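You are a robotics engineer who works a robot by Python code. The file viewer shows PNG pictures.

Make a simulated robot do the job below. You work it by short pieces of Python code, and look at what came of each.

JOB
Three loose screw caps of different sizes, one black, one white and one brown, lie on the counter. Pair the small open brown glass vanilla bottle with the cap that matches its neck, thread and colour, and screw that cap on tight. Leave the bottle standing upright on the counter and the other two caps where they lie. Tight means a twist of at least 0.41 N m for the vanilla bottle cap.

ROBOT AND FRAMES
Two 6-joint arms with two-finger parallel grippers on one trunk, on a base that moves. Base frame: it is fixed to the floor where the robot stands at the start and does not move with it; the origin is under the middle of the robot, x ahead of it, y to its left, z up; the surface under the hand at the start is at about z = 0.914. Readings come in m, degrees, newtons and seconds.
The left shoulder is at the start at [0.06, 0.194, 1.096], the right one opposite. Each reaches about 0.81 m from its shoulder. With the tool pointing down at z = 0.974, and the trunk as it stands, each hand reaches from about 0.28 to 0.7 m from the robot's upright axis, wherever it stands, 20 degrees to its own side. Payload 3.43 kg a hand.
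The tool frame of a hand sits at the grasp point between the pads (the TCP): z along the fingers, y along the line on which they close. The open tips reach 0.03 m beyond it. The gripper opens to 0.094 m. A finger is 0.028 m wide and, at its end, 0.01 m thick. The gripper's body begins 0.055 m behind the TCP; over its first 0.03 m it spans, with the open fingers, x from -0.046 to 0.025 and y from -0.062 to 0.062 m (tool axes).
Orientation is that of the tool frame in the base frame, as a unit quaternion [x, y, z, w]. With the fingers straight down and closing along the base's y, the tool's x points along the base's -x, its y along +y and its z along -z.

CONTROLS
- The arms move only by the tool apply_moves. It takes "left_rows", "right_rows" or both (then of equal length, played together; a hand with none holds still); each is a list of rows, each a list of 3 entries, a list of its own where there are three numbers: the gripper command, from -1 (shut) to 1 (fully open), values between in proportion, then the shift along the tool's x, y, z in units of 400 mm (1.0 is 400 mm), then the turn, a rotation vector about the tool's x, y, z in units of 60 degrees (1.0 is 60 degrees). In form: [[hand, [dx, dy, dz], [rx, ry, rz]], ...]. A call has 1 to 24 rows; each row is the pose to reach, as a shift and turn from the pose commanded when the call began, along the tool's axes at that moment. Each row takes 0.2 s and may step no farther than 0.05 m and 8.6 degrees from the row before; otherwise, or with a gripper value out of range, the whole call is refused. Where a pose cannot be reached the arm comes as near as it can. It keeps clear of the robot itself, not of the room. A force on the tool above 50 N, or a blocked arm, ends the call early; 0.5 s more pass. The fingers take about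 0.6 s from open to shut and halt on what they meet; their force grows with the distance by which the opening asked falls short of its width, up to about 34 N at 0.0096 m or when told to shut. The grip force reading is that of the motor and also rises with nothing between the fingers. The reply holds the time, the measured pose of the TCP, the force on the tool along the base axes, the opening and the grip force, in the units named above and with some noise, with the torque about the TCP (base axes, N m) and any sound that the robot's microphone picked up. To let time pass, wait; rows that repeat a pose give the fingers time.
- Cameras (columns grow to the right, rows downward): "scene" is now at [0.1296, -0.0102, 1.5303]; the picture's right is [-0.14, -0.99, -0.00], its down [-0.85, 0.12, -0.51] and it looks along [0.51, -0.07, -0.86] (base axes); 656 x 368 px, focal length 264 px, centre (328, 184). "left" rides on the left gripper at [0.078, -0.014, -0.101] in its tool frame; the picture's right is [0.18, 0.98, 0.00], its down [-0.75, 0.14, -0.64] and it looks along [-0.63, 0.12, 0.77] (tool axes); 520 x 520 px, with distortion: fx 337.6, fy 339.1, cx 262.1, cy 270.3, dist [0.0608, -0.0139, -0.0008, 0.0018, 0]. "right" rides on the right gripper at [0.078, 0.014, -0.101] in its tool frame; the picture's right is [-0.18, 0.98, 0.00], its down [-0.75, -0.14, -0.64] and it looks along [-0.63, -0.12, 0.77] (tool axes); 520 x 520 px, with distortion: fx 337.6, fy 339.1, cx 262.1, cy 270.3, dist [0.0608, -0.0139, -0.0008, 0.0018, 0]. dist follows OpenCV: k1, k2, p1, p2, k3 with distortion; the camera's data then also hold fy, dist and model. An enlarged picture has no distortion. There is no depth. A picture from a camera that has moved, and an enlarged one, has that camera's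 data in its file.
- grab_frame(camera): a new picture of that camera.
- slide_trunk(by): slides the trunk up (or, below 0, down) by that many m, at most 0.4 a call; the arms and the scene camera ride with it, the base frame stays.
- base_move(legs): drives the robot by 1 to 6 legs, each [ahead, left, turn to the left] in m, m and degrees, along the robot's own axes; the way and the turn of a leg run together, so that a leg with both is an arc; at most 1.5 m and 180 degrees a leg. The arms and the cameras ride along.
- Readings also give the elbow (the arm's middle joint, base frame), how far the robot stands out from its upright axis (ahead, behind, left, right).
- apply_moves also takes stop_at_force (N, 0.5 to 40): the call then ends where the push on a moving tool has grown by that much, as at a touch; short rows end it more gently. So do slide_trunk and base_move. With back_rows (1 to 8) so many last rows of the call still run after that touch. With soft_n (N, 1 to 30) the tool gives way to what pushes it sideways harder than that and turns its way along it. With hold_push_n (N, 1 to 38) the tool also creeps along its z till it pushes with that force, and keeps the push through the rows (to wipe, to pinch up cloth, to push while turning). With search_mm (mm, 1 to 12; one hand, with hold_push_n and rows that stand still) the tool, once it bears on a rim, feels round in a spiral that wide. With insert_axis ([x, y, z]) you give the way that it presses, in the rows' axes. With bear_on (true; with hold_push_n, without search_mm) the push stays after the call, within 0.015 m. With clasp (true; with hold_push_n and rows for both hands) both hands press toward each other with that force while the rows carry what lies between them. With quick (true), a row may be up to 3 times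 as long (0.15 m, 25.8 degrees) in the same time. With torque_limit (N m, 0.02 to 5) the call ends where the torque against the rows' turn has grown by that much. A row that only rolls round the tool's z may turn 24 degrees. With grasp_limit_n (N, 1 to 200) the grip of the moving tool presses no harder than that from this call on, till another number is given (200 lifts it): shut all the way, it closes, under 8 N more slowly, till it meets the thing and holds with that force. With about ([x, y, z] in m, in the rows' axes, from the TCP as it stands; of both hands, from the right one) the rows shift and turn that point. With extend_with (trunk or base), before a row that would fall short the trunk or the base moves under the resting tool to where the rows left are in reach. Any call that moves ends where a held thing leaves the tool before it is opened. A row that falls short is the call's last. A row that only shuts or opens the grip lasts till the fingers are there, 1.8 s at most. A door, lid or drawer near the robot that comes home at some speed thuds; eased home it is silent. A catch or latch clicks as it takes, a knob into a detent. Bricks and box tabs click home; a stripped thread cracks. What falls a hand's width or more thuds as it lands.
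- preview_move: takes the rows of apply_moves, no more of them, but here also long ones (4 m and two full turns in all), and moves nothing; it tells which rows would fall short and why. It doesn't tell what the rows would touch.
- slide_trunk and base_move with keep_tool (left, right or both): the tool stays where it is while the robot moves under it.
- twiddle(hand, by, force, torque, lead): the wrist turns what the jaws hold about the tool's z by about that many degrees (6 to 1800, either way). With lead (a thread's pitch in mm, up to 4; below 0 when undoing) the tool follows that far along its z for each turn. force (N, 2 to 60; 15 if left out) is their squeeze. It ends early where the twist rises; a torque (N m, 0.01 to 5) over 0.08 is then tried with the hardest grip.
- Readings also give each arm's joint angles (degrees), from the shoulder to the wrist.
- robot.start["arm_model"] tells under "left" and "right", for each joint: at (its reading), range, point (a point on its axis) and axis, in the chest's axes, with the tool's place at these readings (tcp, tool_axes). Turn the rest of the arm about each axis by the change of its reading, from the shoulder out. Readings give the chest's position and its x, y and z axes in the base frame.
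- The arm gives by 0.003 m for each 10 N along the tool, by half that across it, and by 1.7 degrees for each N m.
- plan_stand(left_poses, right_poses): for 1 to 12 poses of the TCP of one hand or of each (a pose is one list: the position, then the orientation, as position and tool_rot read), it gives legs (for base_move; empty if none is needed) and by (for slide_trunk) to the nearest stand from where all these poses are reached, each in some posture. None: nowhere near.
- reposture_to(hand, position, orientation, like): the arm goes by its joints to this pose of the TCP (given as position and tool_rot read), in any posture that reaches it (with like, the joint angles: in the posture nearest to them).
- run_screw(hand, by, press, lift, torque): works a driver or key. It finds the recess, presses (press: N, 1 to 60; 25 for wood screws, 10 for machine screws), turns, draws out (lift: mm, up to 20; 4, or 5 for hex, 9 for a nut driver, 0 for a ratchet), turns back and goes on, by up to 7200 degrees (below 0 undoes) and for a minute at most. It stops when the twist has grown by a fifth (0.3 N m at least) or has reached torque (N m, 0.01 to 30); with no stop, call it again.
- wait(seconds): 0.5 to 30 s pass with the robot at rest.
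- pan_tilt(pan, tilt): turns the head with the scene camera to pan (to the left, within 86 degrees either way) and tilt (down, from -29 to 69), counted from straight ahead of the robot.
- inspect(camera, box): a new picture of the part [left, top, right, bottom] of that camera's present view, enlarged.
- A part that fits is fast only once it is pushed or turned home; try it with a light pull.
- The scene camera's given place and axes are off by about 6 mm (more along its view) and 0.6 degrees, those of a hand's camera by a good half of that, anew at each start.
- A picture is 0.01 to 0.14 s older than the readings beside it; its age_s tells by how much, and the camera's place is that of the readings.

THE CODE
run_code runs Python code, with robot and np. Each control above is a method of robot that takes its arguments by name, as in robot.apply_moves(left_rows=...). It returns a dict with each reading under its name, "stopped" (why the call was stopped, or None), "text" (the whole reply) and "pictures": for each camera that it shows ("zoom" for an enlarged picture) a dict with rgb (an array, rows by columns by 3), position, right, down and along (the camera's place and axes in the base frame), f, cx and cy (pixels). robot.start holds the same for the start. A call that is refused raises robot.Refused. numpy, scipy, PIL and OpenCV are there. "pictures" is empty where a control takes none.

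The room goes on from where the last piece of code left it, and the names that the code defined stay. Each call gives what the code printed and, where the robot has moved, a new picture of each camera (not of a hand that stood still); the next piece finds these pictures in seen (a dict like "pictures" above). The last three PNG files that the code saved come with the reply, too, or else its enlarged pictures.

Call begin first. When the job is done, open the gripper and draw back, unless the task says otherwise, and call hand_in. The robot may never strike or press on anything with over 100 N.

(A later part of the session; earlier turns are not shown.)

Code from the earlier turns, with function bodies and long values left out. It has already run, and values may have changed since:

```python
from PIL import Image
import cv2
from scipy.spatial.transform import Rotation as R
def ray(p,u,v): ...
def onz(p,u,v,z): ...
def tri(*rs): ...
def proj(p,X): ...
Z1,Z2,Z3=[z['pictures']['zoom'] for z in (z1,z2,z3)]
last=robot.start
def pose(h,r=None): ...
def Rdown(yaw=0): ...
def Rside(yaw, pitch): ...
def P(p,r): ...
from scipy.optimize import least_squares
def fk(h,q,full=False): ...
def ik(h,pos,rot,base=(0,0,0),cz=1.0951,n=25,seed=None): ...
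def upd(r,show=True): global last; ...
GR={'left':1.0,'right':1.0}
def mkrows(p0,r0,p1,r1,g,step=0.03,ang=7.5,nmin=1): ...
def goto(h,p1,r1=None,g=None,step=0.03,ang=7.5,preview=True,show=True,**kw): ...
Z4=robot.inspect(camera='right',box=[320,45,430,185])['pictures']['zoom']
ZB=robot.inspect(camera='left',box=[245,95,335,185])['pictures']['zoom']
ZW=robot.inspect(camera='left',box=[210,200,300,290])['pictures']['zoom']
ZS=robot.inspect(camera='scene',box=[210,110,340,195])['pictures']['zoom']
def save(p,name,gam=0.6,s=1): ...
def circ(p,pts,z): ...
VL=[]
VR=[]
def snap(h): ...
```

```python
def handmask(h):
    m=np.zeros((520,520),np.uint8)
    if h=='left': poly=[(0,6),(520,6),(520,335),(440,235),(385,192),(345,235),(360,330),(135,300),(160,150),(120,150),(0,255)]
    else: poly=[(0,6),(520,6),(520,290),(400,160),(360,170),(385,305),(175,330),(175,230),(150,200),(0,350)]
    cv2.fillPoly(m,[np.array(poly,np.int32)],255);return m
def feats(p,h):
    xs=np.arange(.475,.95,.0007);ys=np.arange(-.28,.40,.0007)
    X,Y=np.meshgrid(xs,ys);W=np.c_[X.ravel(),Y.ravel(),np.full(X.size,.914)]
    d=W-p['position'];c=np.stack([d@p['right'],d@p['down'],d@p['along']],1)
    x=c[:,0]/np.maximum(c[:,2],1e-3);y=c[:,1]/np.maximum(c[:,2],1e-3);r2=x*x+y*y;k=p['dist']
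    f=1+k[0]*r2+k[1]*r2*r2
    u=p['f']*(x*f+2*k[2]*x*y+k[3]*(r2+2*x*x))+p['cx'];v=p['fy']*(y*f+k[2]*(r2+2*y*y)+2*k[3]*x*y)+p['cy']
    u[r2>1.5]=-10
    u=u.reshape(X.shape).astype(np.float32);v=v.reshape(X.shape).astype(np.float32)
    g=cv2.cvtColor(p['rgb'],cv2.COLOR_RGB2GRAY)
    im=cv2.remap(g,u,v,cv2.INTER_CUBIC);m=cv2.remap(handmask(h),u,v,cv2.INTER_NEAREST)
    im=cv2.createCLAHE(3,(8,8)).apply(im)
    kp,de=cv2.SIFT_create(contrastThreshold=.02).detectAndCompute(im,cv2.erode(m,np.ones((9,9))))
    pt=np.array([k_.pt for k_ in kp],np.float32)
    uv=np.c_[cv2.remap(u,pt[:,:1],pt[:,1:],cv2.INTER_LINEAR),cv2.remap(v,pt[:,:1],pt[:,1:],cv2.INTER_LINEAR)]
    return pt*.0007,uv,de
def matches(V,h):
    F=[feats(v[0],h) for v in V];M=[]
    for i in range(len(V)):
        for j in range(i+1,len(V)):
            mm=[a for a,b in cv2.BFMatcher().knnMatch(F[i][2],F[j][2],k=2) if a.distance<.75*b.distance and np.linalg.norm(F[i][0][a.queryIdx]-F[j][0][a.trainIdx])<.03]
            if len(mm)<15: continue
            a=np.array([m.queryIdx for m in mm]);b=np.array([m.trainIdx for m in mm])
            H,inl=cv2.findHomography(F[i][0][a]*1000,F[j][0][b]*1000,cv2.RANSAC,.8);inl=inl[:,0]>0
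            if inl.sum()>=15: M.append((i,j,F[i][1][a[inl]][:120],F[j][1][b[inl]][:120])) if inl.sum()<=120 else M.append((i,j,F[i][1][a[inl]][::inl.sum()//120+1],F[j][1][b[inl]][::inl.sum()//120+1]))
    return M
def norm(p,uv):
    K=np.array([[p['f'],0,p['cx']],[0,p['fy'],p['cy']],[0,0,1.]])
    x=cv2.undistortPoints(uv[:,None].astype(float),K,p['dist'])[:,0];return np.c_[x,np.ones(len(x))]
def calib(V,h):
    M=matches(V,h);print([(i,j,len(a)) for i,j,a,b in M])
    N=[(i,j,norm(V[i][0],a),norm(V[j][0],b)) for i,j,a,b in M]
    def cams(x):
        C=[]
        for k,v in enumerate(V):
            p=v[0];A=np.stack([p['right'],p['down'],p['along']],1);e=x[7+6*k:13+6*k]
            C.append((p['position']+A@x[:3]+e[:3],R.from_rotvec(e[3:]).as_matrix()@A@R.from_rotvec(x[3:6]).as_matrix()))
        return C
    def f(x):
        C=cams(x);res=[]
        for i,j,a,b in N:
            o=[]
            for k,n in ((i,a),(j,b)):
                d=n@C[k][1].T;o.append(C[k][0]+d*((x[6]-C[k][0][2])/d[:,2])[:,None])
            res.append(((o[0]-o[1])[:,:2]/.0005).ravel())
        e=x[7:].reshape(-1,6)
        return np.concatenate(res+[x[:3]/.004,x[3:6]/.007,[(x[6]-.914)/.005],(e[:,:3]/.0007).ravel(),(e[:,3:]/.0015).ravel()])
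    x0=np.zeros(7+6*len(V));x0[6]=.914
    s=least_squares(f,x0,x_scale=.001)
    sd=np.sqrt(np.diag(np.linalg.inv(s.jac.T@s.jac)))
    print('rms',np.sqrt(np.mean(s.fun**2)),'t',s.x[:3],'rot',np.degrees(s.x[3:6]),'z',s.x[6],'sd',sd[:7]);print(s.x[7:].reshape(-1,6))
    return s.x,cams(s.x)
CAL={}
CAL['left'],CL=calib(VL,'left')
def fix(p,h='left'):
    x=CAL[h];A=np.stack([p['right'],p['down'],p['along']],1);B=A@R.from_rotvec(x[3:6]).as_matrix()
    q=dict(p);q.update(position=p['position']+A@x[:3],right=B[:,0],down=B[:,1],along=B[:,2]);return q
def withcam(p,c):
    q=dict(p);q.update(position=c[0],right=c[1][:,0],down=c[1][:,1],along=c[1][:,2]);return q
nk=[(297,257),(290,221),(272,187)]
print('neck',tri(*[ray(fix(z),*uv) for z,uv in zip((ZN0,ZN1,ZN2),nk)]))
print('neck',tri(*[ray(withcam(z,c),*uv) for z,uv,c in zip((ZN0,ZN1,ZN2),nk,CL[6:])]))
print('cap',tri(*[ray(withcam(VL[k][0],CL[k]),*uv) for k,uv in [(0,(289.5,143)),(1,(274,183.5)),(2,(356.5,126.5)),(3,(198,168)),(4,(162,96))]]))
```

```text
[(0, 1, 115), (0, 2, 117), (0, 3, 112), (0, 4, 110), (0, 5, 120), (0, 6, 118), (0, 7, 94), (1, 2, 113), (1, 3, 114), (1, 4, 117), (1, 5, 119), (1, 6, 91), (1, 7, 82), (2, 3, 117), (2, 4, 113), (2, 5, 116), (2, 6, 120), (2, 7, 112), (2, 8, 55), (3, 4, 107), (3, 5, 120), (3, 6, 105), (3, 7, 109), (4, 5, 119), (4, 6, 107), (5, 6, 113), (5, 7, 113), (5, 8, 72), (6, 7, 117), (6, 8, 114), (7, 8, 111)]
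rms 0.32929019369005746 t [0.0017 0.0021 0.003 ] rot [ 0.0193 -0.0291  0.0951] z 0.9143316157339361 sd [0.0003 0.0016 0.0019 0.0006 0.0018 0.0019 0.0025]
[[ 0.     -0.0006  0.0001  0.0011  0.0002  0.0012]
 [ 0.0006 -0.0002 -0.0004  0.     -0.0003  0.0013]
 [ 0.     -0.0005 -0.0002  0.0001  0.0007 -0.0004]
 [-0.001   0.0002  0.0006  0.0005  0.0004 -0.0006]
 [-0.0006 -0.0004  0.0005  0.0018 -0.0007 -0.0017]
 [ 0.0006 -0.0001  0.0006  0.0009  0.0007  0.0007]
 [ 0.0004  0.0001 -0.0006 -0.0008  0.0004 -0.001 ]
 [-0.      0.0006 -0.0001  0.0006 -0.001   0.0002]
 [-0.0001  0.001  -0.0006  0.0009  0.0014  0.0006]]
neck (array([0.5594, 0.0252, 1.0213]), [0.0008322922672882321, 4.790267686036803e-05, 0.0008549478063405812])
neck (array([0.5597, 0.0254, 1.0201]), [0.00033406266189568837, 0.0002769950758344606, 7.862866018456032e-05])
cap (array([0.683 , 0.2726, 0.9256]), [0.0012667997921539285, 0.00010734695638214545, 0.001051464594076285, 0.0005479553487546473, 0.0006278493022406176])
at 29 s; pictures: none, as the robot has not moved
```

```python
for z in (.928,.930,.932):
    print(z,circ(withcam(ZB,CL[0]),[(123,277),(389,275),(255,158),(255,397)],z))
# bottle yaw from neck edges
for zz,c,segs in ((ZN1,CL[7],[((262,163),(335,177)),((238,264),(315,280)),((234,185),(225,245)),((355,203),(342,262))]),(ZN2,CL[8],[((203,156),(275,107)),((277,270),(345,223)),((190,195),(240,262)),((312,113),(353,187))])):
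    for a,b in segs:
        d=onz(withcam(zz,c),*b,1.02)-onz(withcam(zz,c),*a,1.02);print(round(np.degrees(np.arctan2(d[1],d[0]))%90,1),end=' ')
print()
goto('left',[.60,.15,1.14],Rdown(-50),show=False)
goto('left',[.683,.272,1.06],Rdown(0),show=False)
goto('left',[.683,.272,.985],Rdown(0),g=0.4)
snap('left')
uv=proj(fix(VL[-1][0]),[.683,.272,.925])[0];print(uv)
ZB2=robot.inspect(camera='left',box=[int(uv[0]-60),int(uv[1]-60),int(uv[0]+60),int(uv[1]+60)])['pictures']['zoom'];save(ZB2,'zb2.png')
```

```text
0.928 (array([0.6844, 0.2727]), np.float64(0.03445523264590323), np.float64(8.872180937367219e-05))
0.93 (array([0.6832, 0.2724]), np.float64(0.03416080679799202), np.float64(8.796366636100103e-05))
0.932 (array([0.682 , 0.2721]), np.float64(0.033866380950052836), np.float64(8.720552333044487e-05))
28.4 26.5 27.7 27.8 25.1 28.0 28.4 24.5 
preview: every row is in reach
stopped: None t 35.0
left [0.6808, 0.2717, 0.9859] [-0.001, 1.0, -0.001, 0.0] F [-0.3, -0.5, -0.9] M [0.01, 0.0, 0.0] w 0.066 g 0.0 q [-0.6, 56.0, 0.0, 51.6, -20.9, 73.7, 6.9]
right [0.4382, -0.2375, 1.2189] [0.0, 1.0, 0.001, 0.0] F [0.0, 0.2, -0.5] M [0.02, 0.0, 0.01] w 0.0942 g 0.0 q [-4.5, 0.5, 0.0, 92.1, -20.0, 89.1, 5.1]
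  | left joints allow a turn about the tool's z of: [180.0, -160.0]
  | robot x, y, heading: [0.0605, 0.049, 0.1]
[257.3575 184.3435]
at 35 s; pictures: scene, left, zb2.png
```

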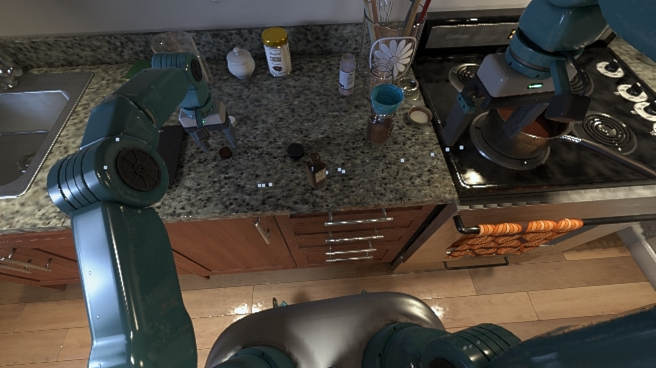

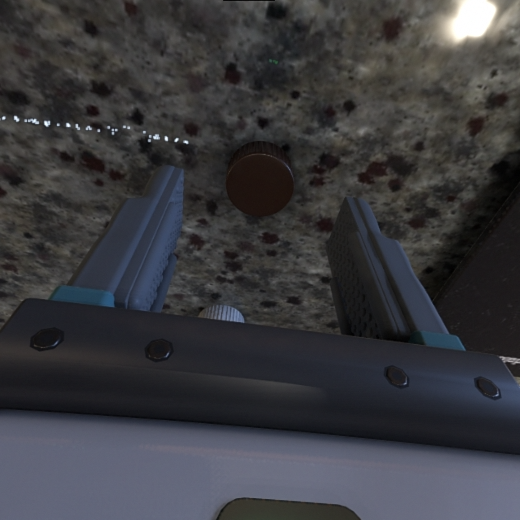

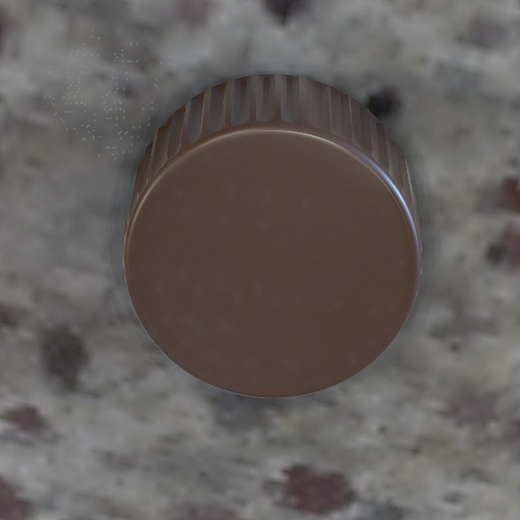

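```python
def avg(n=6):
    rs=[robot.wait(seconds=0.5) for _ in range(n)];upd(rs[-1],False);out={}
    for h in ('left','right'):
        ps=np.array([r[h+'_position'] for r in rs]);rr=R.from_quat([r[h+'_tool_rot'] for r in rs]).mean()
        last[h+'_position']=list(ps.mean(0).round(5));last[h+'_tool_rot']=list(rr.as_quat().round(5))
        last[h+'_force']=list(np.mean([r[h+'_force'] for r in rs],0).round(2));last[h+'_moment']=list(np.mean([r[h+'_moment'] for r in rs],0).round(3))
        out[h]=ps.std(0)
    return out
# nominal mount from views
MT={}
for h,V in (('left',VL),('right',VR)):
    MT[h]=(np.mean([v[2].inv().apply(v[0]['position']-v[1]) for v in V],0),R.from_matrix([v[2].inv().as_matrix()@np.stack([v[0]['right'],v[0]['down'],v[0]['along']],1) for v in V]).mean())
    print(h,MT[h][0],MT[h][1].as_matrix().T,np.std([v[2].inv().apply(v[0]['position']-v[1]) for v in V],0))
def camat(p,h,pos=None,rot=None):
    if pos is None: pos,rot=pose(h)
    A=(rot*MT[h][1]).as_matrix();q=withcam(p,(pos+rot.apply(MT[h][0]),A))
    return fix(q,h) if h in CAL else q
print(avg(),pose('left')[0],pose('left')[1].as_quat())
zb=camat(ZB2,'left')
for z in (.928,.930,.932):
    print(z,circ(zb,[(124,260),(421,258),(271,125),(271,397)],z))
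print('bottom edge',onz(zb,271,74,.9143),'top near edge',[onz(zb,271,125,z) for z in (.928,.93,.932)])
```

```text
left [ 0.0783 -0.0146 -0.1009] [[ 0.1844  0.9829  0.0013]
 [-0.7535  0.1422 -0.6419]
 [-0.631   0.1174  0.7668]] [0.0008 0.0006 0.0007]
right [ 0.0776  0.0164 -0.0995] [[-0.1833  0.9831  0.0018]
 [-0.7538 -0.1393 -0.6422]
 [-0.6311 -0.119   0.7666]] [0.0011 0.0004 0.0004]
{'left': array([0.0001, 0.    , 0.0001]), 'right': array([0.0009, 0.0001, 0.0005])} [0.6812 0.2719 0.9859] [ 0.001 -1.     0.001  0.   ]
0.928 (array([0.6825, 0.2724]), np.float64(0.03433133648654505), np.float64(0.00010699611486699942))
0.93 (array([0.6815, 0.2723]), np.float64(0.0338963589285857), np.float64(0.0001056404755808045))
0.932 (array([0.6805, 0.2721]), np.float64(0.033461381370649496), np.float64(0.00010428483630751245))
bottom edge [0.665  0.2689 0.9143] top near edge [array([0.6657, 0.2692, 0.928 ]), array([0.665 , 0.2691, 0.93  ]), array([0.6642, 0.2689, 0.932 ])]
at 39 s; pictures: scene
```

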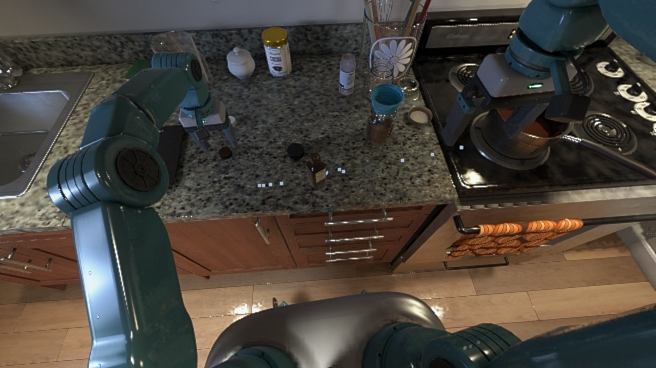

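```python
MT['left']=(np.array([.078,-.014,-.101]),MT['left'][1]);MT['right']=(np.array([.078,.014,-.101]),MT['right'][1])
goto('left',[.682,.2723,.955],Rdown(0),g=0.2,step=.01,stop_at_force=5)
goto('left',[.682,.2723,.941],Rdown(0),step=.002,stop_at_force=3)
```

```text
preview: every row is in reach
stopped: None t 40.3
left [0.6837, 0.271, 0.9543] [-0.001, 1.0, 0.004, 0.001] F [0.5, -0.7, -0.4] M [0.0, 0.02, -0.02] w 0.0557 g 0.0 q [0.2, 58.3, 0.0, 53.1, -21.9, 69.9, 7.8]
right [0.4405, -0.2372, 1.2197] [0.0, 1.0, 0.001, 0.0] F [-0.3, -0.2, -0.4] M [0.01, -0.01, 0.03] w 0.0942 g 0.0 q [-4.5, 0.5, 0.0, 92.1, -20.0, 89.1, 5.1]
  | left joints allow a turn about the tool's z of: [180.0, -160.0]
  | robot x, y, heading: [0.0605, 0.049, 0.1]
preview: every row is in reach
stopped: stopped in row 7 (left hand): the force on the tool changed by as much as was asked; the commanded pose now lies on the row's line, as far along as the tool got t 42.3
left [0.6826, 0.2734, 0.9434] [0.004, 1.0, 0.0, 0.0] F [0.4, -0.3, 0.2] M [-0.02, -0.01, -0.01] w 0.0557 g 0.0 q [0.9, 58.6, 0.0, 54.1, -21.6, 68.4, 7.0]
right [0.4404, -0.2372, 1.2197] [0.0, 1.0, 0.001, 0.0] F [0.2, -0.6, 0.4] M [0.01, 0.06, 0.01] w 0.0942 g 0.0 q [-4.5, 0.5, 0.0, 92.1, -20.0, 89.1, 5.1]
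  | left joints allow a turn about the tool's z of: [180.0, -160.0]
  | robot x, y, heading: [0.0605, 0.049, 0.1]
  | stopped in row 7 (left hand): the force on the tool changed by as much as was asked; the commanded pose now lies on the row's line, as far along as the tool got
at 42 s; pictures: scene, left
```

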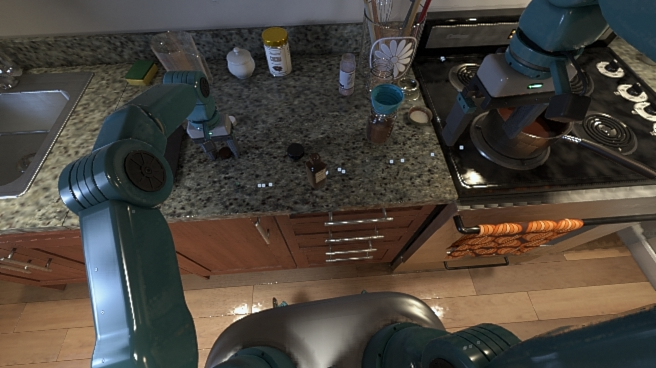

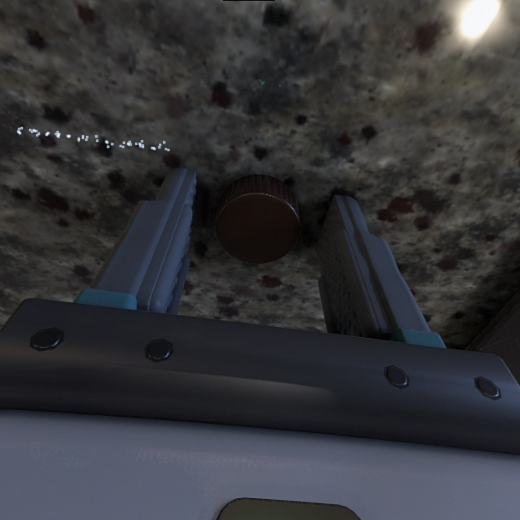

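```python
def rel(h,d=(0,0,0),rv=(0,0,0),g=None,n=1,hold=0,show=True,**kw):
    if g is not None: GR[h]=g
    rows=[[GR[h],[float(x)*k/n/.4 for x in d],[float(x)*k/n/60 for x in rv]] for k in range(1,n+1)]
    rows+= [rows[-1]]*hold
    return upd(robot.apply_moves(**{h+'_rows':rows},**kw),show)
rel('left',(0,0,-.002),hold=2)
ZB3=robot.inspect(camera='left',box=[178,140,348,310])['pictures']['zoom'];save(ZB3,'zb3.png',.5,1.5)
```

```text
stopped: None t 43.0
left [0.6826, 0.2728, 0.9462] [0.004, 1.0, 0.0, 0.0] F [-0.3, 0.8, 0.7] M [0.01, -0.01, -0.03] w 0.0557 g 0.0 q [0.8, 58.5, 0.0, 54.0, -21.6, 68.7, 7.0]
right [0.4405, -0.2373, 1.2197] [0.0, 1.0, 0.001, 0.0] F [0.1, -0.1, 0.0] M [0.02, -0.03, -0.01] w 0.0942 g 0.1 q [-4.5, 0.5, 0.0, 92.1, -20.0, 89.1, 5.1]
  | left joints allow a turn about the tool's z of: [180.0, -160.0]
  | robot x, y, heading: [0.0605, 0.049, 0.1]
at 43 s; pictures: scene, zb3.png
```

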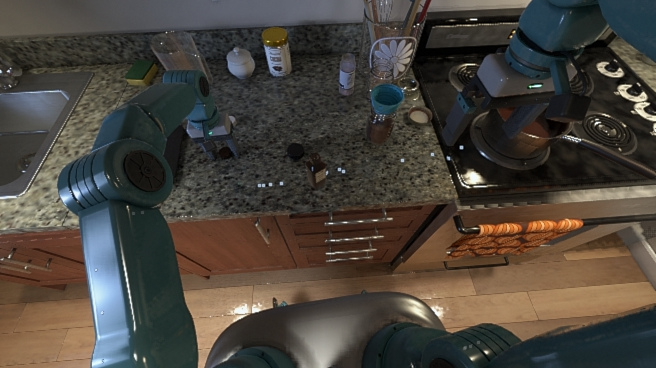

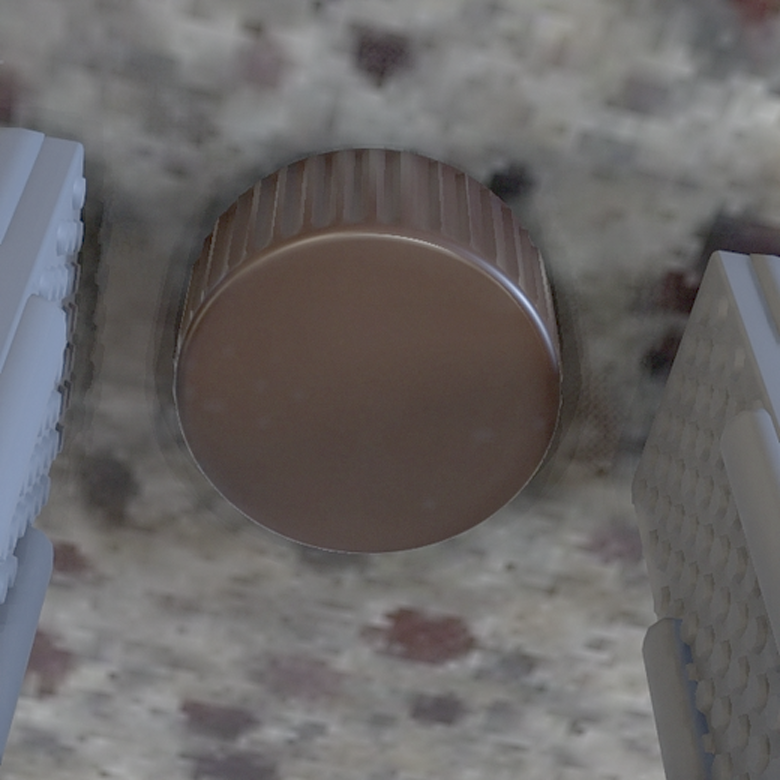

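```python
def toolcam(p,h='left'): return camat(p,h,np.zeros(3),R.identity())
t=toolcam(ZB3)
for z in (.014,.015,.016,.017):
    print(z,circ(t,np.array([(175,385),(562,385),(368,227),(368,552)])/1.5,z))
print('bottom edge',onz(t,372/1.5,148/1.5,.0315),'top near',onz(t,368/1.5,227/1.5,.0155))
for z in (.028,.03): print('tips',onz(t,83/1.5,143/1.5,z),onz(t,720/1.5,252/1.5,z),'far',onz(t,632/1.5,490/1.5,z))
```

```text
0.014 (array([0.0022, 0.0002]), np.float64(0.033229197687499115), np.float64(0.00010363408254047274))
0.015 (array([0.0015, 0.0003]), np.float64(0.033520479699435224), np.float64(0.00010454252289319316))
0.016 (array([0.0009, 0.0004]), np.float64(0.033811761711371326), np.float64(0.00010545096324589623))
0.017 (array([0.0002, 0.0006]), np.float64(0.034103043723307434), np.float64(0.00010635940359860971))
bottom edge [ 0.0173 -0.0023  0.0315] top near [ 0.0177 -0.0026  0.0155]
tips [ 0.0147 -0.0272  0.028 ] [0.0149 0.0302 0.028 ] far [-0.0122  0.0298  0.028 ]
tips [ 0.0138 -0.0274  0.03  ] [0.0139 0.0308 0.03  ] far [-0.0136  0.0305  0.03  ]
at 43 s; pictures: none, as the robot has not moved
```

```python
rel('left',(.001,0,0.0003),hold=1,show=False)
rel('left',g=-1,hold=2,grasp_limit_n=20)
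rel('left',(0,0,-.03),n=4,hold=1)
ZB4=robot.inspect(camera='left',box=[178,140,348,310])['pictures']['zoom'];save(ZB4,'zb4.png',.5,1.5)
```

```text
stopped: None t 45.7
left [0.6797, 0.2711, 0.9461] [0.004, 1.0, 0.0, 0.0] F [-0.1, -1.0, 0.1] M [0.0, 0.0, -0.01] w 0.0338 g 20.5 q [0.8, 58.0, 0.0, 55.2, -21.7, 68.1, 7.2]
right [0.4404, -0.2373, 1.2197] [0.0, 1.0, 0.001, 0.0] F [-0.6, 0.2, -0.3] M [-0.02, 0.01, -0.01] w 0.0942 g 0.1 q [-4.5, 0.5, 0.0, 92.1, -20.0, 89.1, 5.1]
  | left joints allow a turn about the tool's z of: [180.0, -160.0]
  | robot x, y, heading: [0.0605, 0.049, 0.1]
stopped: None t 46.9
left [0.679, 0.2728, 0.9776] [0.004, 1.0, 0.0, 0.0] F [0.6, 0.1, -0.2] M [0.01, 0.01, 0.0] w 0.0338 g 20.3 q [-0.3, 55.8, 0.0, 53.3, -21.1, 72.1, 6.7]
right [0.4403, -0.2372, 1.2198] [0.0, 1.0, 0.001, 0.0] F [0.7, 0.3, 0.5] M [0.0, 0.02, 0.0] w 0.0942 g 0.1 q [-4.5, 0.5, 0.0, 92.1, -20.0, 89.1, 5.1]
  | left joints allow a turn about the tool's z of: [180.0, -160.0]
  | robot x, y, heading: [0.0605, 0.049, 0.1]
at 47 s; pictures: scene, left, zb4.png
```

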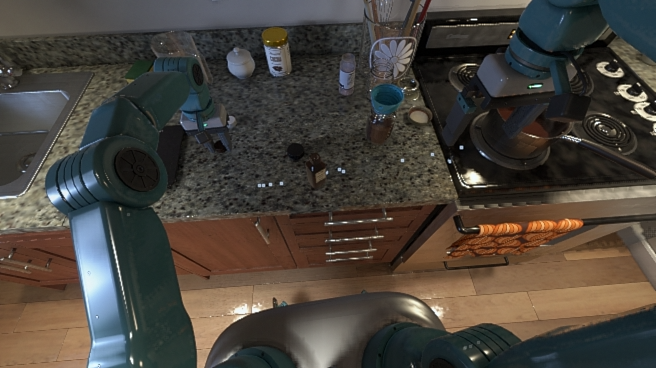

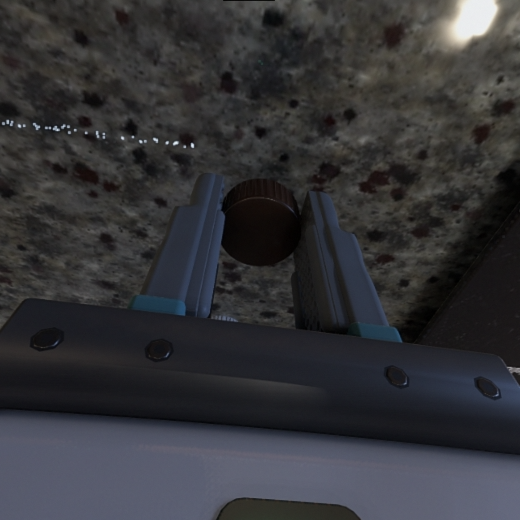

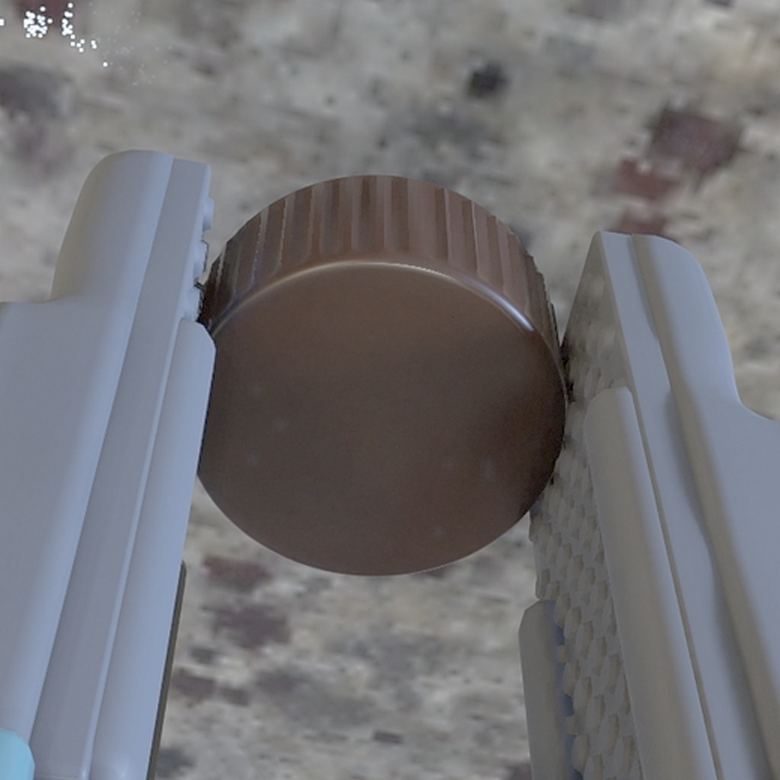

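```python
t=toolcam(ZB4)
for z in (.015,.016,.017):
    print(z,circ(t,np.array([(200,478),(567,408),(378,255),(374,575),(260,546),(500,535)])/1.5,z))
print('bottom edge',onz(t,378/1.5,175/1.5,.032),'top near',onz(t,378/1.5,255/1.5,.016))
print('tips',onz(t,209/1.5,165/1.5,.03),onz(t,599/1.5,232/1.5,.03))
goto('left',[.64,.24,1.12],Rdown(0),show=False)
upd(robot.base_move(legs=[[-0.06,0.0,0]]))
NECK=np.array([.5597,.0254,1.020]);BY=27
Rg=Rside(BY,8);zt=Rg.apply([0,0,1])
G=np.array([NECK[0],NECK[1],.963])-zt*.008
base=(0.0,0.049,0)
for p in (G,G-zt*.08,G-zt*.09+[0,0,.10]):
    for q,pts in ik('right',p,Rg,base,n=12): print(p,q.round(0),'elbow',pts[3].round(2),'wrist',pts[5].round(2))
```

```text
0.015 (array([-0.001 ,  0.0013]), np.float64(0.033761270645998355), np.float64(0.0002491068583256352))
0.016 (array([-0.0017,  0.0014]), np.float64(0.034054645052554115), np.float64(0.000251271515500303))
0.017 (array([-0.0023,  0.0015]), np.float64(0.03434801945910984), np.float64(0.0002534361726750055))
bottom edge [ 0.0147 -0.0013  0.032 ] top near [ 0.0151 -0.0013  0.016 ]
tips [ 0.0138 -0.0163  0.03  ] [0.0139 0.0193 0.03  ]
stopped: None t 50.7
left [0.5815, 0.2399, 1.1185] [-0.002, 1.0, -0.001, 0.0] F [0.2, 0.4, -0.3] M [-0.01, 0.01, -0.01] w 0.0331 g 19.2 q [-8.9, 43.3, 0.0, 52.7, -19.9, 87.3, 10.6]
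right [0.3793, -0.2378, 1.219] [0.0, 1.0, 0.001, 0.0] F [1.0, 0.0, 0.4] M [-0.03, 0.01, 0.05] w 0.0942 g 0.0 q [-4.5, 0.6, 0.0, 91.9, -20.0, 89.2, 5.1]
  | robot x, y, heading: [-0.0027, 0.0493, -0.1]
[0.5526 0.0218 0.9641] [ -6.  54.   0. 126. -17. -73. 161.] elbow [ 0.34 -0.17  1.26] wrist [ 0.37 -0.07  0.99]
[0.5526 0.0218 0.9641] [ -6.  54.   0. 126. 163.  73. -19.] elbow [ 0.34 -0.17  1.26] wrist [ 0.37 -0.07  0.99]
[ 0.4821 -0.0142  0.9752] [ -1.  49.   0. 143. -21. -84. 157.] elbow [ 0.32 -0.2   1.27] wrist [ 0.3  -0.11  1.  ]
[ 0.4821 -0.0142  0.9752] [ -1.  49.   0. 143. 159.  84. -23.] elbow [ 0.32 -0.2   1.27] wrist [ 0.3  -0.11  1.  ]
at 51 s; pictures: scene, right, left
```

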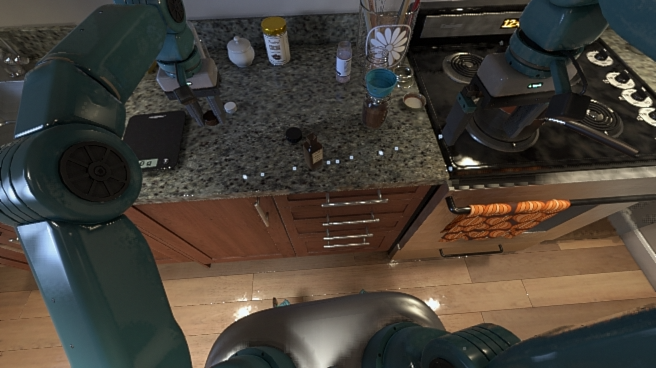

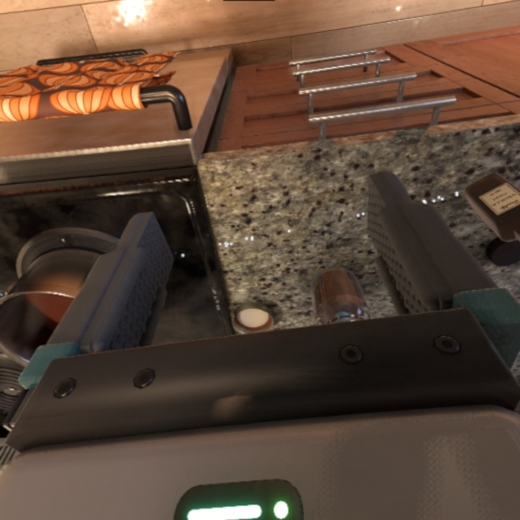

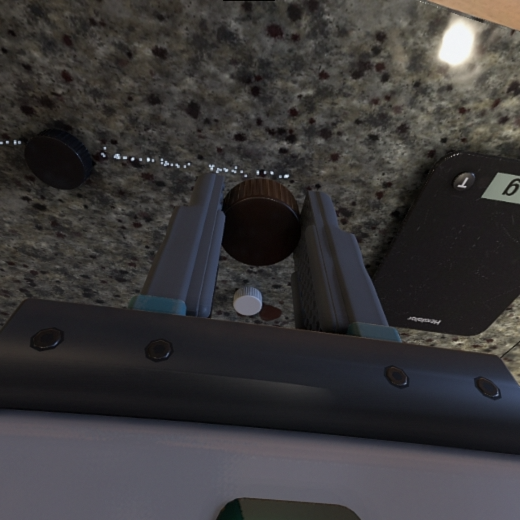

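```python
CAPT=np.array([-.0017,.0014,.032])
base=(-0.0027,0.0493,-0.1)
PRE=np.array([.47,-.08,1.03]);Rp=Rside(20,20)
sol=ik('right',PRE,Rp,base,n=15)
for q,pts in sol: print(q.round(0),'elbow',pts[3].round(2),'wrist',pts[5].round(2))
q1=[q for q,_ in sol if abs(q[4])<90][0];q0=np.array(last['right_joint angles'])
for s in np.linspace(0,1,9):
    p,Rt,pts=fk('right',q0+(q1-q0)*s,True);o=np.array([base[0],base[1],last['chest position'][2]])
    print(round(s,2),(p+o).round(3),Rt[:,2].round(2),'cam',(p+o+Rt@[.078,.014,-.101]).round(3))
print(last['chest position'],last['trunk travel left (down, up)'])
```

```text
Traceback (most recent call last):
  File "code20", line 7, in <module>
    q1=[q for q,_ in sol if abs(q[4])<90][0];q0=np.array(last['right_joint angles'])
       ~~~~~~~~~~~~~~~~~~~~~~~~~~~~~~~~~~^^^
IndexError: list index out of range
at 51 s; pictures: none, as the robot has not moved
```

```python
seed=[-3,48,0,140,-18,-75,158]
for b in [base,(-.04,.05,0),(-.04,.02,0)]:
    for p,rr in [(G,Rg),(G-zt*.08,Rg),(G-zt*.08+[0,0,.05],Rg),(G-zt*.08+[0,0,.05],Rside(BY,20)),(PRE,Rp)]:
        s=ik('right',p,rr,b,n=1,seed=seed)
        print(b,p,[q.round(0) for q,_ in s])
    print('L',[q.round(0) for q,_ in ik('left',[.56,.025,1.12],Rdown(0),b,n=1,seed=[-30,45,0,60,-18,80,35])],[q.round(0) for q,_ in ik('left',[.56,.025,1.04],Rdown(0),b,n=1,seed=[-30,45,0,60,-18,80,35])])
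```

```text
(-0.0027, 0.0493, -0.1) [0.5526 0.0218 0.9641] [array([ -6.,  54.,   0., 125., -17., -73., 162.])]
(-0.0027, 0.0493, -0.1) [ 0.4821 -0.0142  0.9752] [array([ -1.,  49.,   0., 142., -21., -84., 157.])]
(-0.0027, 0.0493, -0.1) [ 0.4821 -0.0142  1.0252] [array([ -5.,  38.,   0., 145., -18., -76., 161.])]
(-0.0027, 0.0493, -0.1) [ 0.4821 -0.0142  1.0252] [array([ -9.,  29.,   0., 143., -10., -55., 161.])]
(-0.0027, 0.0493, -0.1) [ 0.47 -0.08  1.03] []
L [array([-29.,  60.,   0.,  34., -17.,  95.,  29.])] [array([-27.,  58.,   0.,  53., -18.,  78.,  32.])]
(-0.04, 0.05, 0) [0.5526 0.0218 0.9641] [array([ -6.,  55.,   0., 117., -18., -66., 164.])]
(-0.04, 0.05, 0) [ 0.4821 -0.0142  0.9752] [array([ -1.,  49.,   0., 135., -22., -77., 160.])]
(-0.04, 0.05, 0) [ 0.4821 -0.0142  1.0252] [array([ -4.,  39.,   0., 137., -19., -70., 163.])]
(-0.04, 0.05, 0) [ 0.4821 -0.0142  1.0252] [array([ -8.,  32.,   0., 136., -13., -50., 163.])]
(-0.04, 0.05, 0) [ 0.47 -0.08  1.03] [array([ -0.,  26.,   0., 141., -14., -52., 162.])]
L [] [array([-26.,  73.,   0.,  24., -18.,  92.,  26.])]
(-0.04, 0.02, 0) [0.5526 0.0218 0.9641] [array([-10.,  57.,   0., 116., -14., -66., 163.])]
(-0.04, 0.02, 0) [ 0.4821 -0.0142  0.9752] [array([ -7.,  51.,   0., 133., -16., -78., 160.])]
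(-0.04, 0.02, 0) [ 0.4821 -0.0142  1.0252] [array([-10.,  41.,   0., 136., -13., -71., 162.])]
(-0.04, 0.02, 0) [ 0.4821 -0.0142  1.0252] [array([-13.,  34.,   0., 134.,  -6., -51., 161.])]
(-0.04, 0.02, 0) [ 0.47 -0.08  1.03] [array([ -6.,  28.,   0., 141.,  -6., -53., 160.])]
L [] [array([-23.,  65.,   0.,  37., -18.,  86.,  26.])]
at 51 s; pictures: none, as the robot has not moved
```

```python
for b in [(0,.05,-8),(0,.05,-12),(0,.03,-12),(0.0,.07,-12)]:
    print(b)
    for p,rr in [(G,Rg),(G-zt*.08,Rg),(G-zt*.09+[0,0,.05],Rg)]:
        s=ik('right',p,rr,b,n=1,seed=seed)
        print('  R',p,[(q.round(0),pt[3].round(2)) for q,pt in s])
    for z in (1.12,1.04):
        print('  L',[(q.round(0),pt[3].round(2)) for q,pt in ik('left',[.56,.025,z],Rdown(0),b,n=1,seed=[-30,45,0,60,-18,80,35])])
```

```text
(0, 0.05, -8)
  R [0.5526 0.0218 0.9641] [(array([-15.,  58.,   0., 120., -17., -69., 163.]), array([ 0.31, -0.17,  1.25]))]
  R [ 0.4821 -0.0142  0.9752] [(array([-10.,  52.,   0., 137., -20., -79., 160.]), array([ 0.3 , -0.2 ,  1.27]))]
  R [ 0.4732 -0.0187  1.0266] [(array([-13.,  41.,   0., 142., -18., -73., 162.]), array([ 0.25, -0.21,  1.32]))]
  L [(array([-23.,  47.,   0.,  54., -18.,  87.,  33.]), array([0.32, 0.17, 1.31]))]
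  L [(array([-20.,  49.,   0.,  67., -20.,  72.,  36.]), array([0.33, 0.18, 1.3 ]))]
(0, 0.05, -12)
  R [0.5526 0.0218 0.9641] [(array([-18.,  60.,   0., 116., -17., -66., 165.]), array([ 0.3 , -0.17,  1.25]))]
  R [ 0.4821 -0.0142  0.9752] [(array([-14.,  53.,   0., 134., -20., -77., 161.]), array([ 0.28, -0.2 ,  1.27]))]
  R [ 0.4732 -0.0187  1.0266] [(array([-17.,  43.,   0., 139., -18., -71., 163.]), array([ 0.24, -0.21,  1.32]))]
  L [(array([-20.,  42.,   0.,  61., -19.,  84.,  35.]), array([0.32, 0.18, 1.32]))]
  L [(array([-17.,  44.,   0.,  73., -20.,  70.,  37.]), array([0.33, 0.18, 1.31]))]
(0, 0.03, -12)
  R [0.5526 0.0218 0.9641] [(array([-22.,  61.,   0., 115., -14., -66., 164.]), array([ 0.3 , -0.17,  1.25]))]
  R [ 0.4821 -0.0142  0.9752] [(array([-18.,  55.,   0., 133., -16., -77., 161.]), array([ 0.29, -0.2 ,  1.27]))]
  R [ 0.4732 -0.0187  1.0266] [(array([-21.,  44.,   0., 138., -14., -72., 163.]), array([ 0.25, -0.21,  1.32]))]
  L [(array([-18.,  40.,   0.,  64., -19.,  83.,  33.]), array([0.32, 0.17, 1.33]))]
  L [(array([-15.,  42.,   0.,  76., -21.,  69.,  36.]), array([0.33, 0.17, 1.32]))]
(0.0, 0.07, -12)
  R [0.5526 0.0218 0.9641] [(array([-15.,  59.,   0., 117., -20., -66., 165.]), array([ 0.3 , -0.17,  1.25]))]
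  R [ 0.4821 -0.0142  0.9752] [(array([-10.,  52.,   0., 135., -24., -76., 161.]), array([ 0.28, -0.2 ,  1.27]))]
  R [ 0.4732 -0.0187  1.0266] [(array([-13.,  41.,   0., 139., -22., -70., 163.]), array([ 0.24, -0.21,  1.32]))]
  L [(array([-21.,  45.,   0.,  57., -19.,  86.,  36.]), array([0.32, 0.18, 1.31]))]
  L [(array([-18.,  47.,   0.,  70., -20.,  71.,  38.]), array([0.33, 0.19, 1.3 ]))]
at 51 s; pictures: none, as the robot has not moved
```

```python
upd(robot.base_move(legs=[[0,0,-10]]))
base=tuple(last['robot x, y, heading']);cz=last['chest position'][2]
PRE=G-zt*.10+[0,0,.05];Rp=Rside(BY,12)
q1=ik('right',PRE,Rp,base,cz,n=1,seed=seed)[0][0];q0=np.array(last['right_joint angles']);print(q1)
Rb=R.from_euler('z',base[2],degrees=True);o=np.array([base[0],base[1],cz])
for s in np.linspace(0,1,9):
    p,Rt,pts=fk('right',q0+(q1-q0)*s,True)
    print(round(s,2),(Rb.apply(p)+o).round(3),Rb.apply(Rt[:,2]).round(2),'cam',(Rb.apply(p+Rt@[.078,.014,-.101])+o).round(3))
```

```text
stopped: None t 53.2
left [0.6038, 0.1353, 1.1187] [0.085, 0.996, 0.001, 0.0] F [-0.3, 0.2, 0.0] M [0.01, 0.0, -0.02] w 0.0331 g 18.8 q [-9.0, 43.3, 0.0, 52.8, -19.8, 87.3, 10.6]
right [0.3235, -0.3, 1.22] [0.086, 0.996, 0.002, 0.0] F [0.2, -0.6, -0.6] M [0.02, -0.01, 0.0] w 0.0942 g 0.0 q [-4.5, 0.6, 0.0, 92.1, -20.0, 89.1, 5.1]
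  | robot x, y, heading: [-0.002, 0.0522, -10.0]
[-14.9613  37.7354   0.     141.6266 -16.7804 -65.9966 162.8275]
0.0 [ 0.322 -0.297  1.218] [-0.  0. -1.] cam [ 0.248 -0.269  1.319]
0.12 [ 0.385 -0.27   1.17 ] [ 0.17  0.01 -0.99] cam [ 0.305 -0.225  1.259]
0.25 [ 0.436 -0.234  1.127] [ 0.33  0.06 -0.94] cam [ 0.355 -0.178  1.209]
0.38 [ 0.473 -0.192  1.09 ] [ 0.47  0.13 -0.87] cam [ 0.396 -0.132  1.173]
0.5 [ 0.496 -0.148  1.061] [ 0.59  0.22 -0.78] cam [ 0.423 -0.093  1.151]
0.62 [ 0.505 -0.106  1.04 ] [ 0.69  0.3  -0.66] cam [ 0.437 -0.065  1.141]
0.75 [ 0.501 -0.07   1.028] [ 0.77  0.37 -0.52] cam [ 0.435 -0.053  1.137]
0.88 [ 0.487 -0.041  1.024] [ 0.83  0.42 -0.37] cam [ 0.421 -0.057  1.133]
1.0 [ 0.464 -0.023  1.028] [ 0.87  0.44 -0.21] cam [ 0.397 -0.073  1.125]
at 53 s; pictures: scene, right, left
```

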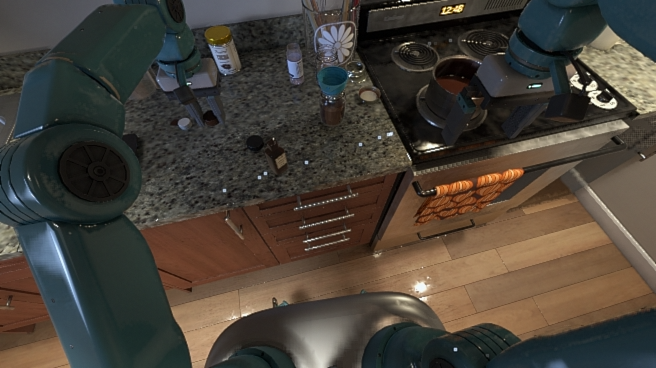

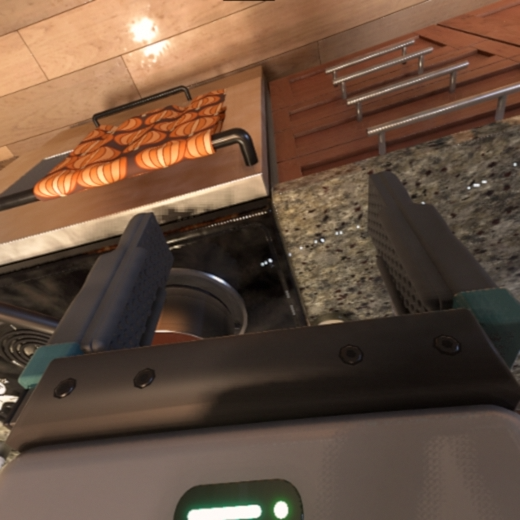

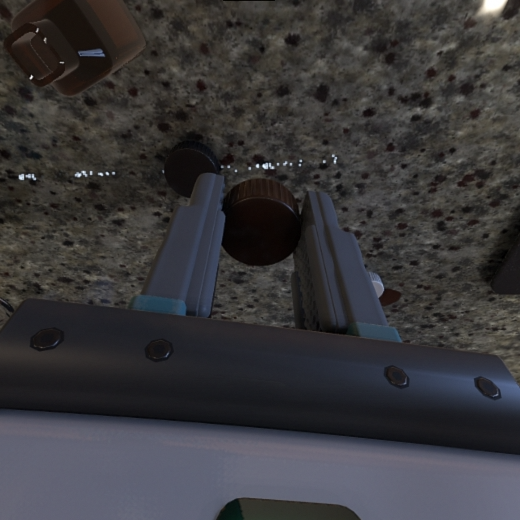

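```python
goto('left',[.58,.19,1.12],Rdown(0),show=False)
PRE=G-zt*.10+[0,0,.10];Rp=Rside(BY,20)
q1=ik('right',PRE,Rp,base,cz,n=1,seed=seed)[0][0];print(q1)
upd(robot.reposture_to(hand='right',position=list(map(float,PRE)),orientation=list(map(float,Rp.as_quat())),like=list(map(float,q1))))
```

```text
[-20.8504  23.3616   0.     139.1643 -10.3628 -41.7415 164.9678]
stopped: None t 57.7
left [0.5802, 0.1926, 1.1216] [0.0, 1.0, 0.0, 0.001] F [-0.8, -0.1, 0.2] M [0.01, 0.01, 0.0] w 0.0331 g 19.3 q [-4.1, 33.6, 0.0, 66.3, -20.2, 81.9, 17.2]
right [0.4641, -0.0236, 1.0776] [0.796, 0.191, 0.558, -0.137] F [-0.8, 0.2, 0.4] M [0.01, 0.02, -0.04] w 0.0942 g 0.1 q [-21.1, 23.8, 0.0, 139.2, -10.2, -42.2, 165.1]
  | robot x, y, heading: [-0.002, 0.0522, -10.0]
at 58 s; pictures: scene, right, left
```

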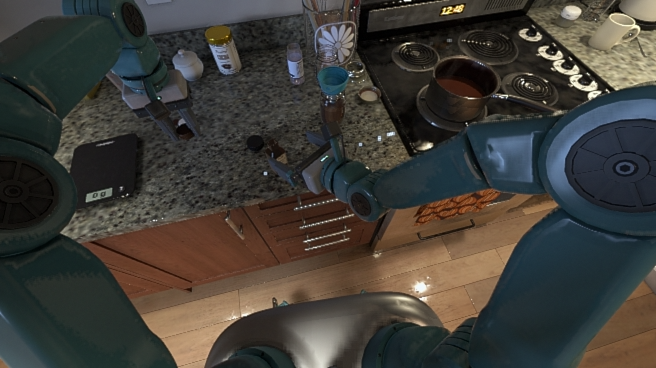

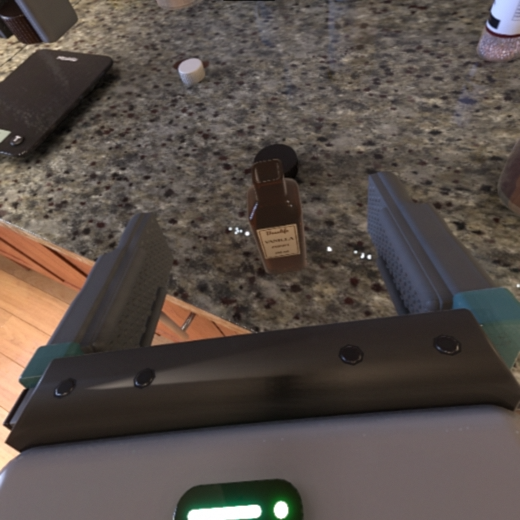

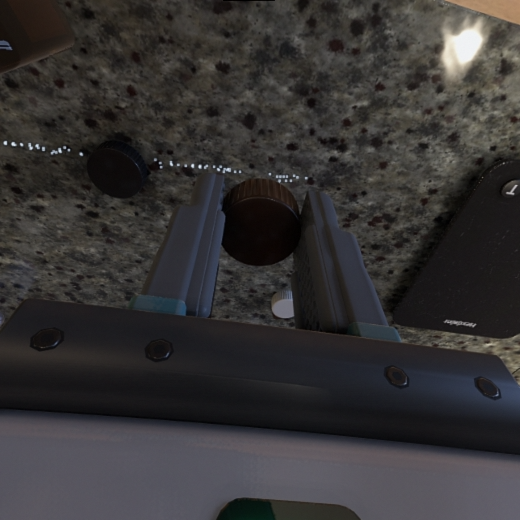

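```python
snap('right')
goto('right',G-zt*.085+[0,0,.04],Rg,step=.02,show=False);snap('right')
goto('right',G-zt*.07,Rg,step=.01,stop_at_force=6);p=snap('right')
im=p['rgb'].copy();im=cv2.resize(im,None,fx=2,fy=2,interpolation=cv2.INTER_CUBIC)
c,s=np.cos(np.radians(BY)),np.sin(np.radians(BY))
for z,hw in ((1.02,.0105),(.914,.021),(.985,.021)):
    pts=np.array([[NECK[0]+a*c-b*s,NECK[1]+a*s+b*c,z] for a,b in [(hw,hw),(hw,-hw),(-hw,-hw),(-hw,hw)]])
    cv2.polylines(im,[(proj(p,pts)*2).astype(np.int32)],True,(0,255,0),1)
Image.fromarray(im).save('o.png')
```

```text
preview: every row is in reach
stopped: None t 63.7
left [0.5793, 0.194, 1.1208] [0.0, 1.0, 0.0, 0.001] F [0.8, -0.4, -0.7] M [0.01, 0.01, 0.01] w 0.0331 g 19.7 q [-4.1, 33.6, 0.0, 66.3, -20.2, 81.9, 17.2]
right [0.4888, -0.0093, 0.975] [0.732, 0.176, 0.64, -0.152] F [0.6, 0.4, -0.3] M [-0.01, 0.0, 0.01] w 0.0942 g 0.0 q [-12.8, 53.5, 0.0, 133.5, -19.3, -77.2, 160.5]
  | right joints allow a turn about the tool's z of: [10.0, -330.0]
  | robot x, y, heading: [-0.002, 0.0522, -10.0]
at 64 s; pictures: scene, right, o.png
```

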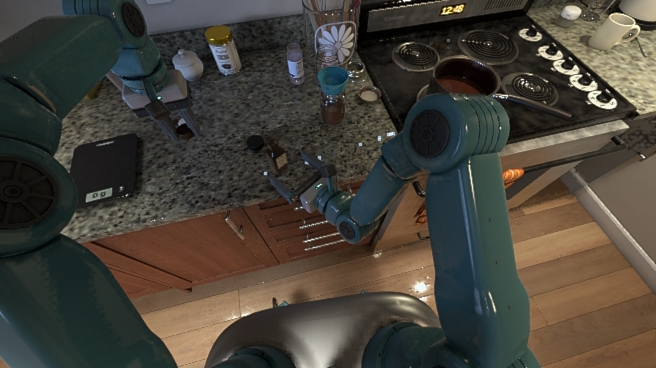

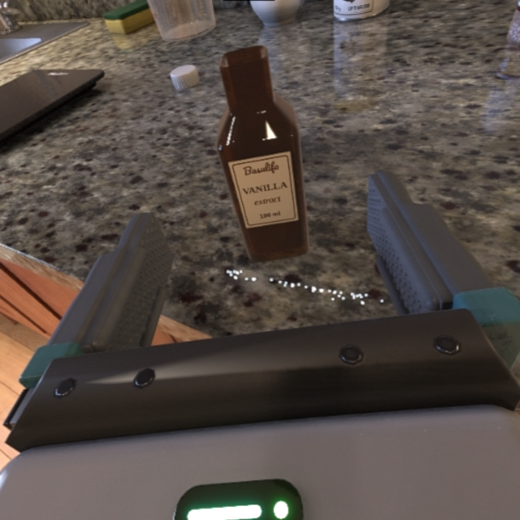

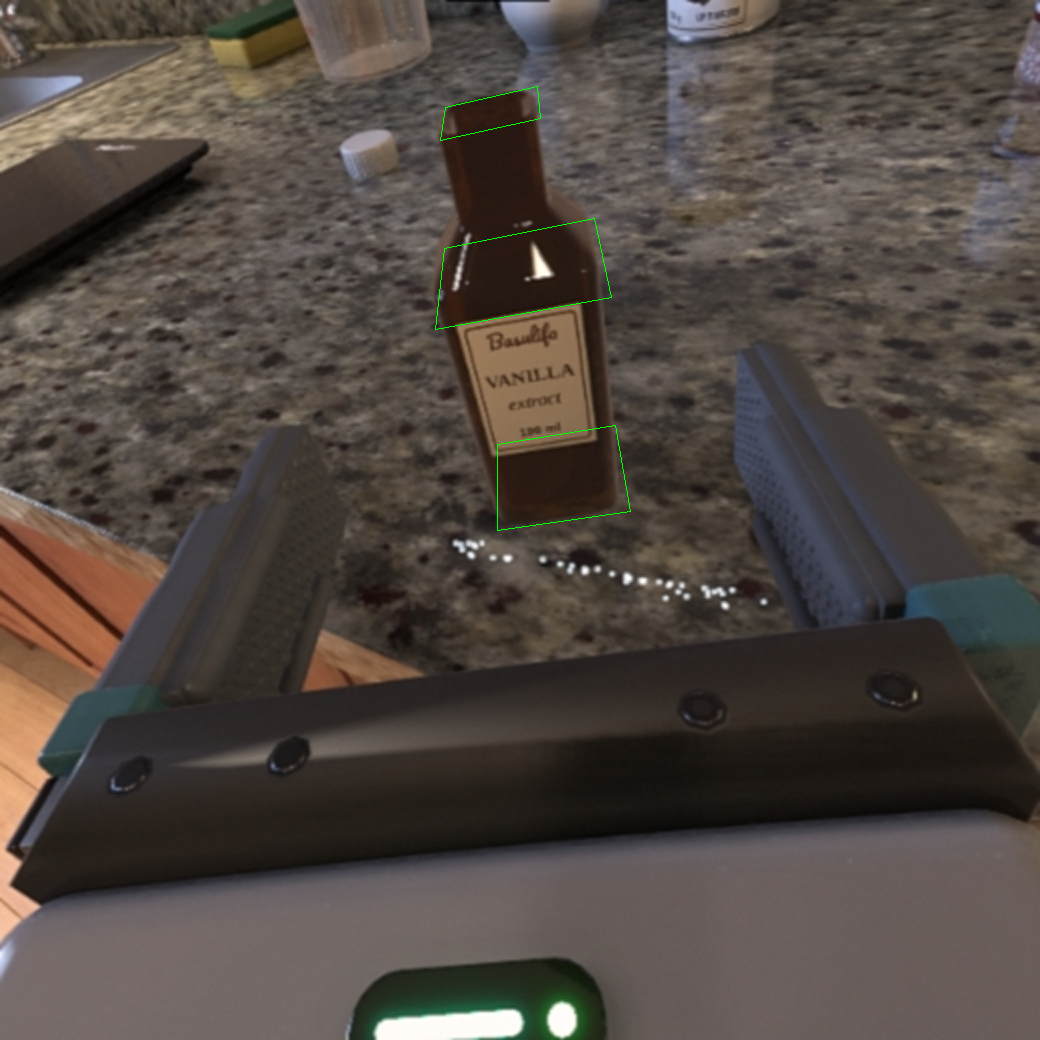

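```python
goto('right',G,Rg,g=0.5,step=.008,stop_at_force=4);p=snap('right')
```

```text
preview: every row is in reach
stopped: None t 67.5
left [0.5793, 0.1941, 1.1208] [0.0, 1.0, 0.0, 0.001] F [1.5, -0.2, -0.5] M [0.01, 0.0, 0.01] w 0.0331 g 19.1 q [-4.1, 33.6, 0.0, 66.3, -20.2, 81.9, 17.2]
right [0.5532, 0.0205, 0.9633] [0.735, 0.175, 0.637, -0.154] F [-0.1, 0.6, 0.3] M [0.01, -0.01, -0.04] w 0.0708 g 0.1 q [-16.3, 59.2, 0.0, 117.3, -16.9, -67.0, 164.4]
  | right joints allow a turn about the tool's z of: [0.0, -330.0]
  | robot x, y, heading: [-0.002, 0.0522, -10.0]
at 68 s; pictures: scene, right
```

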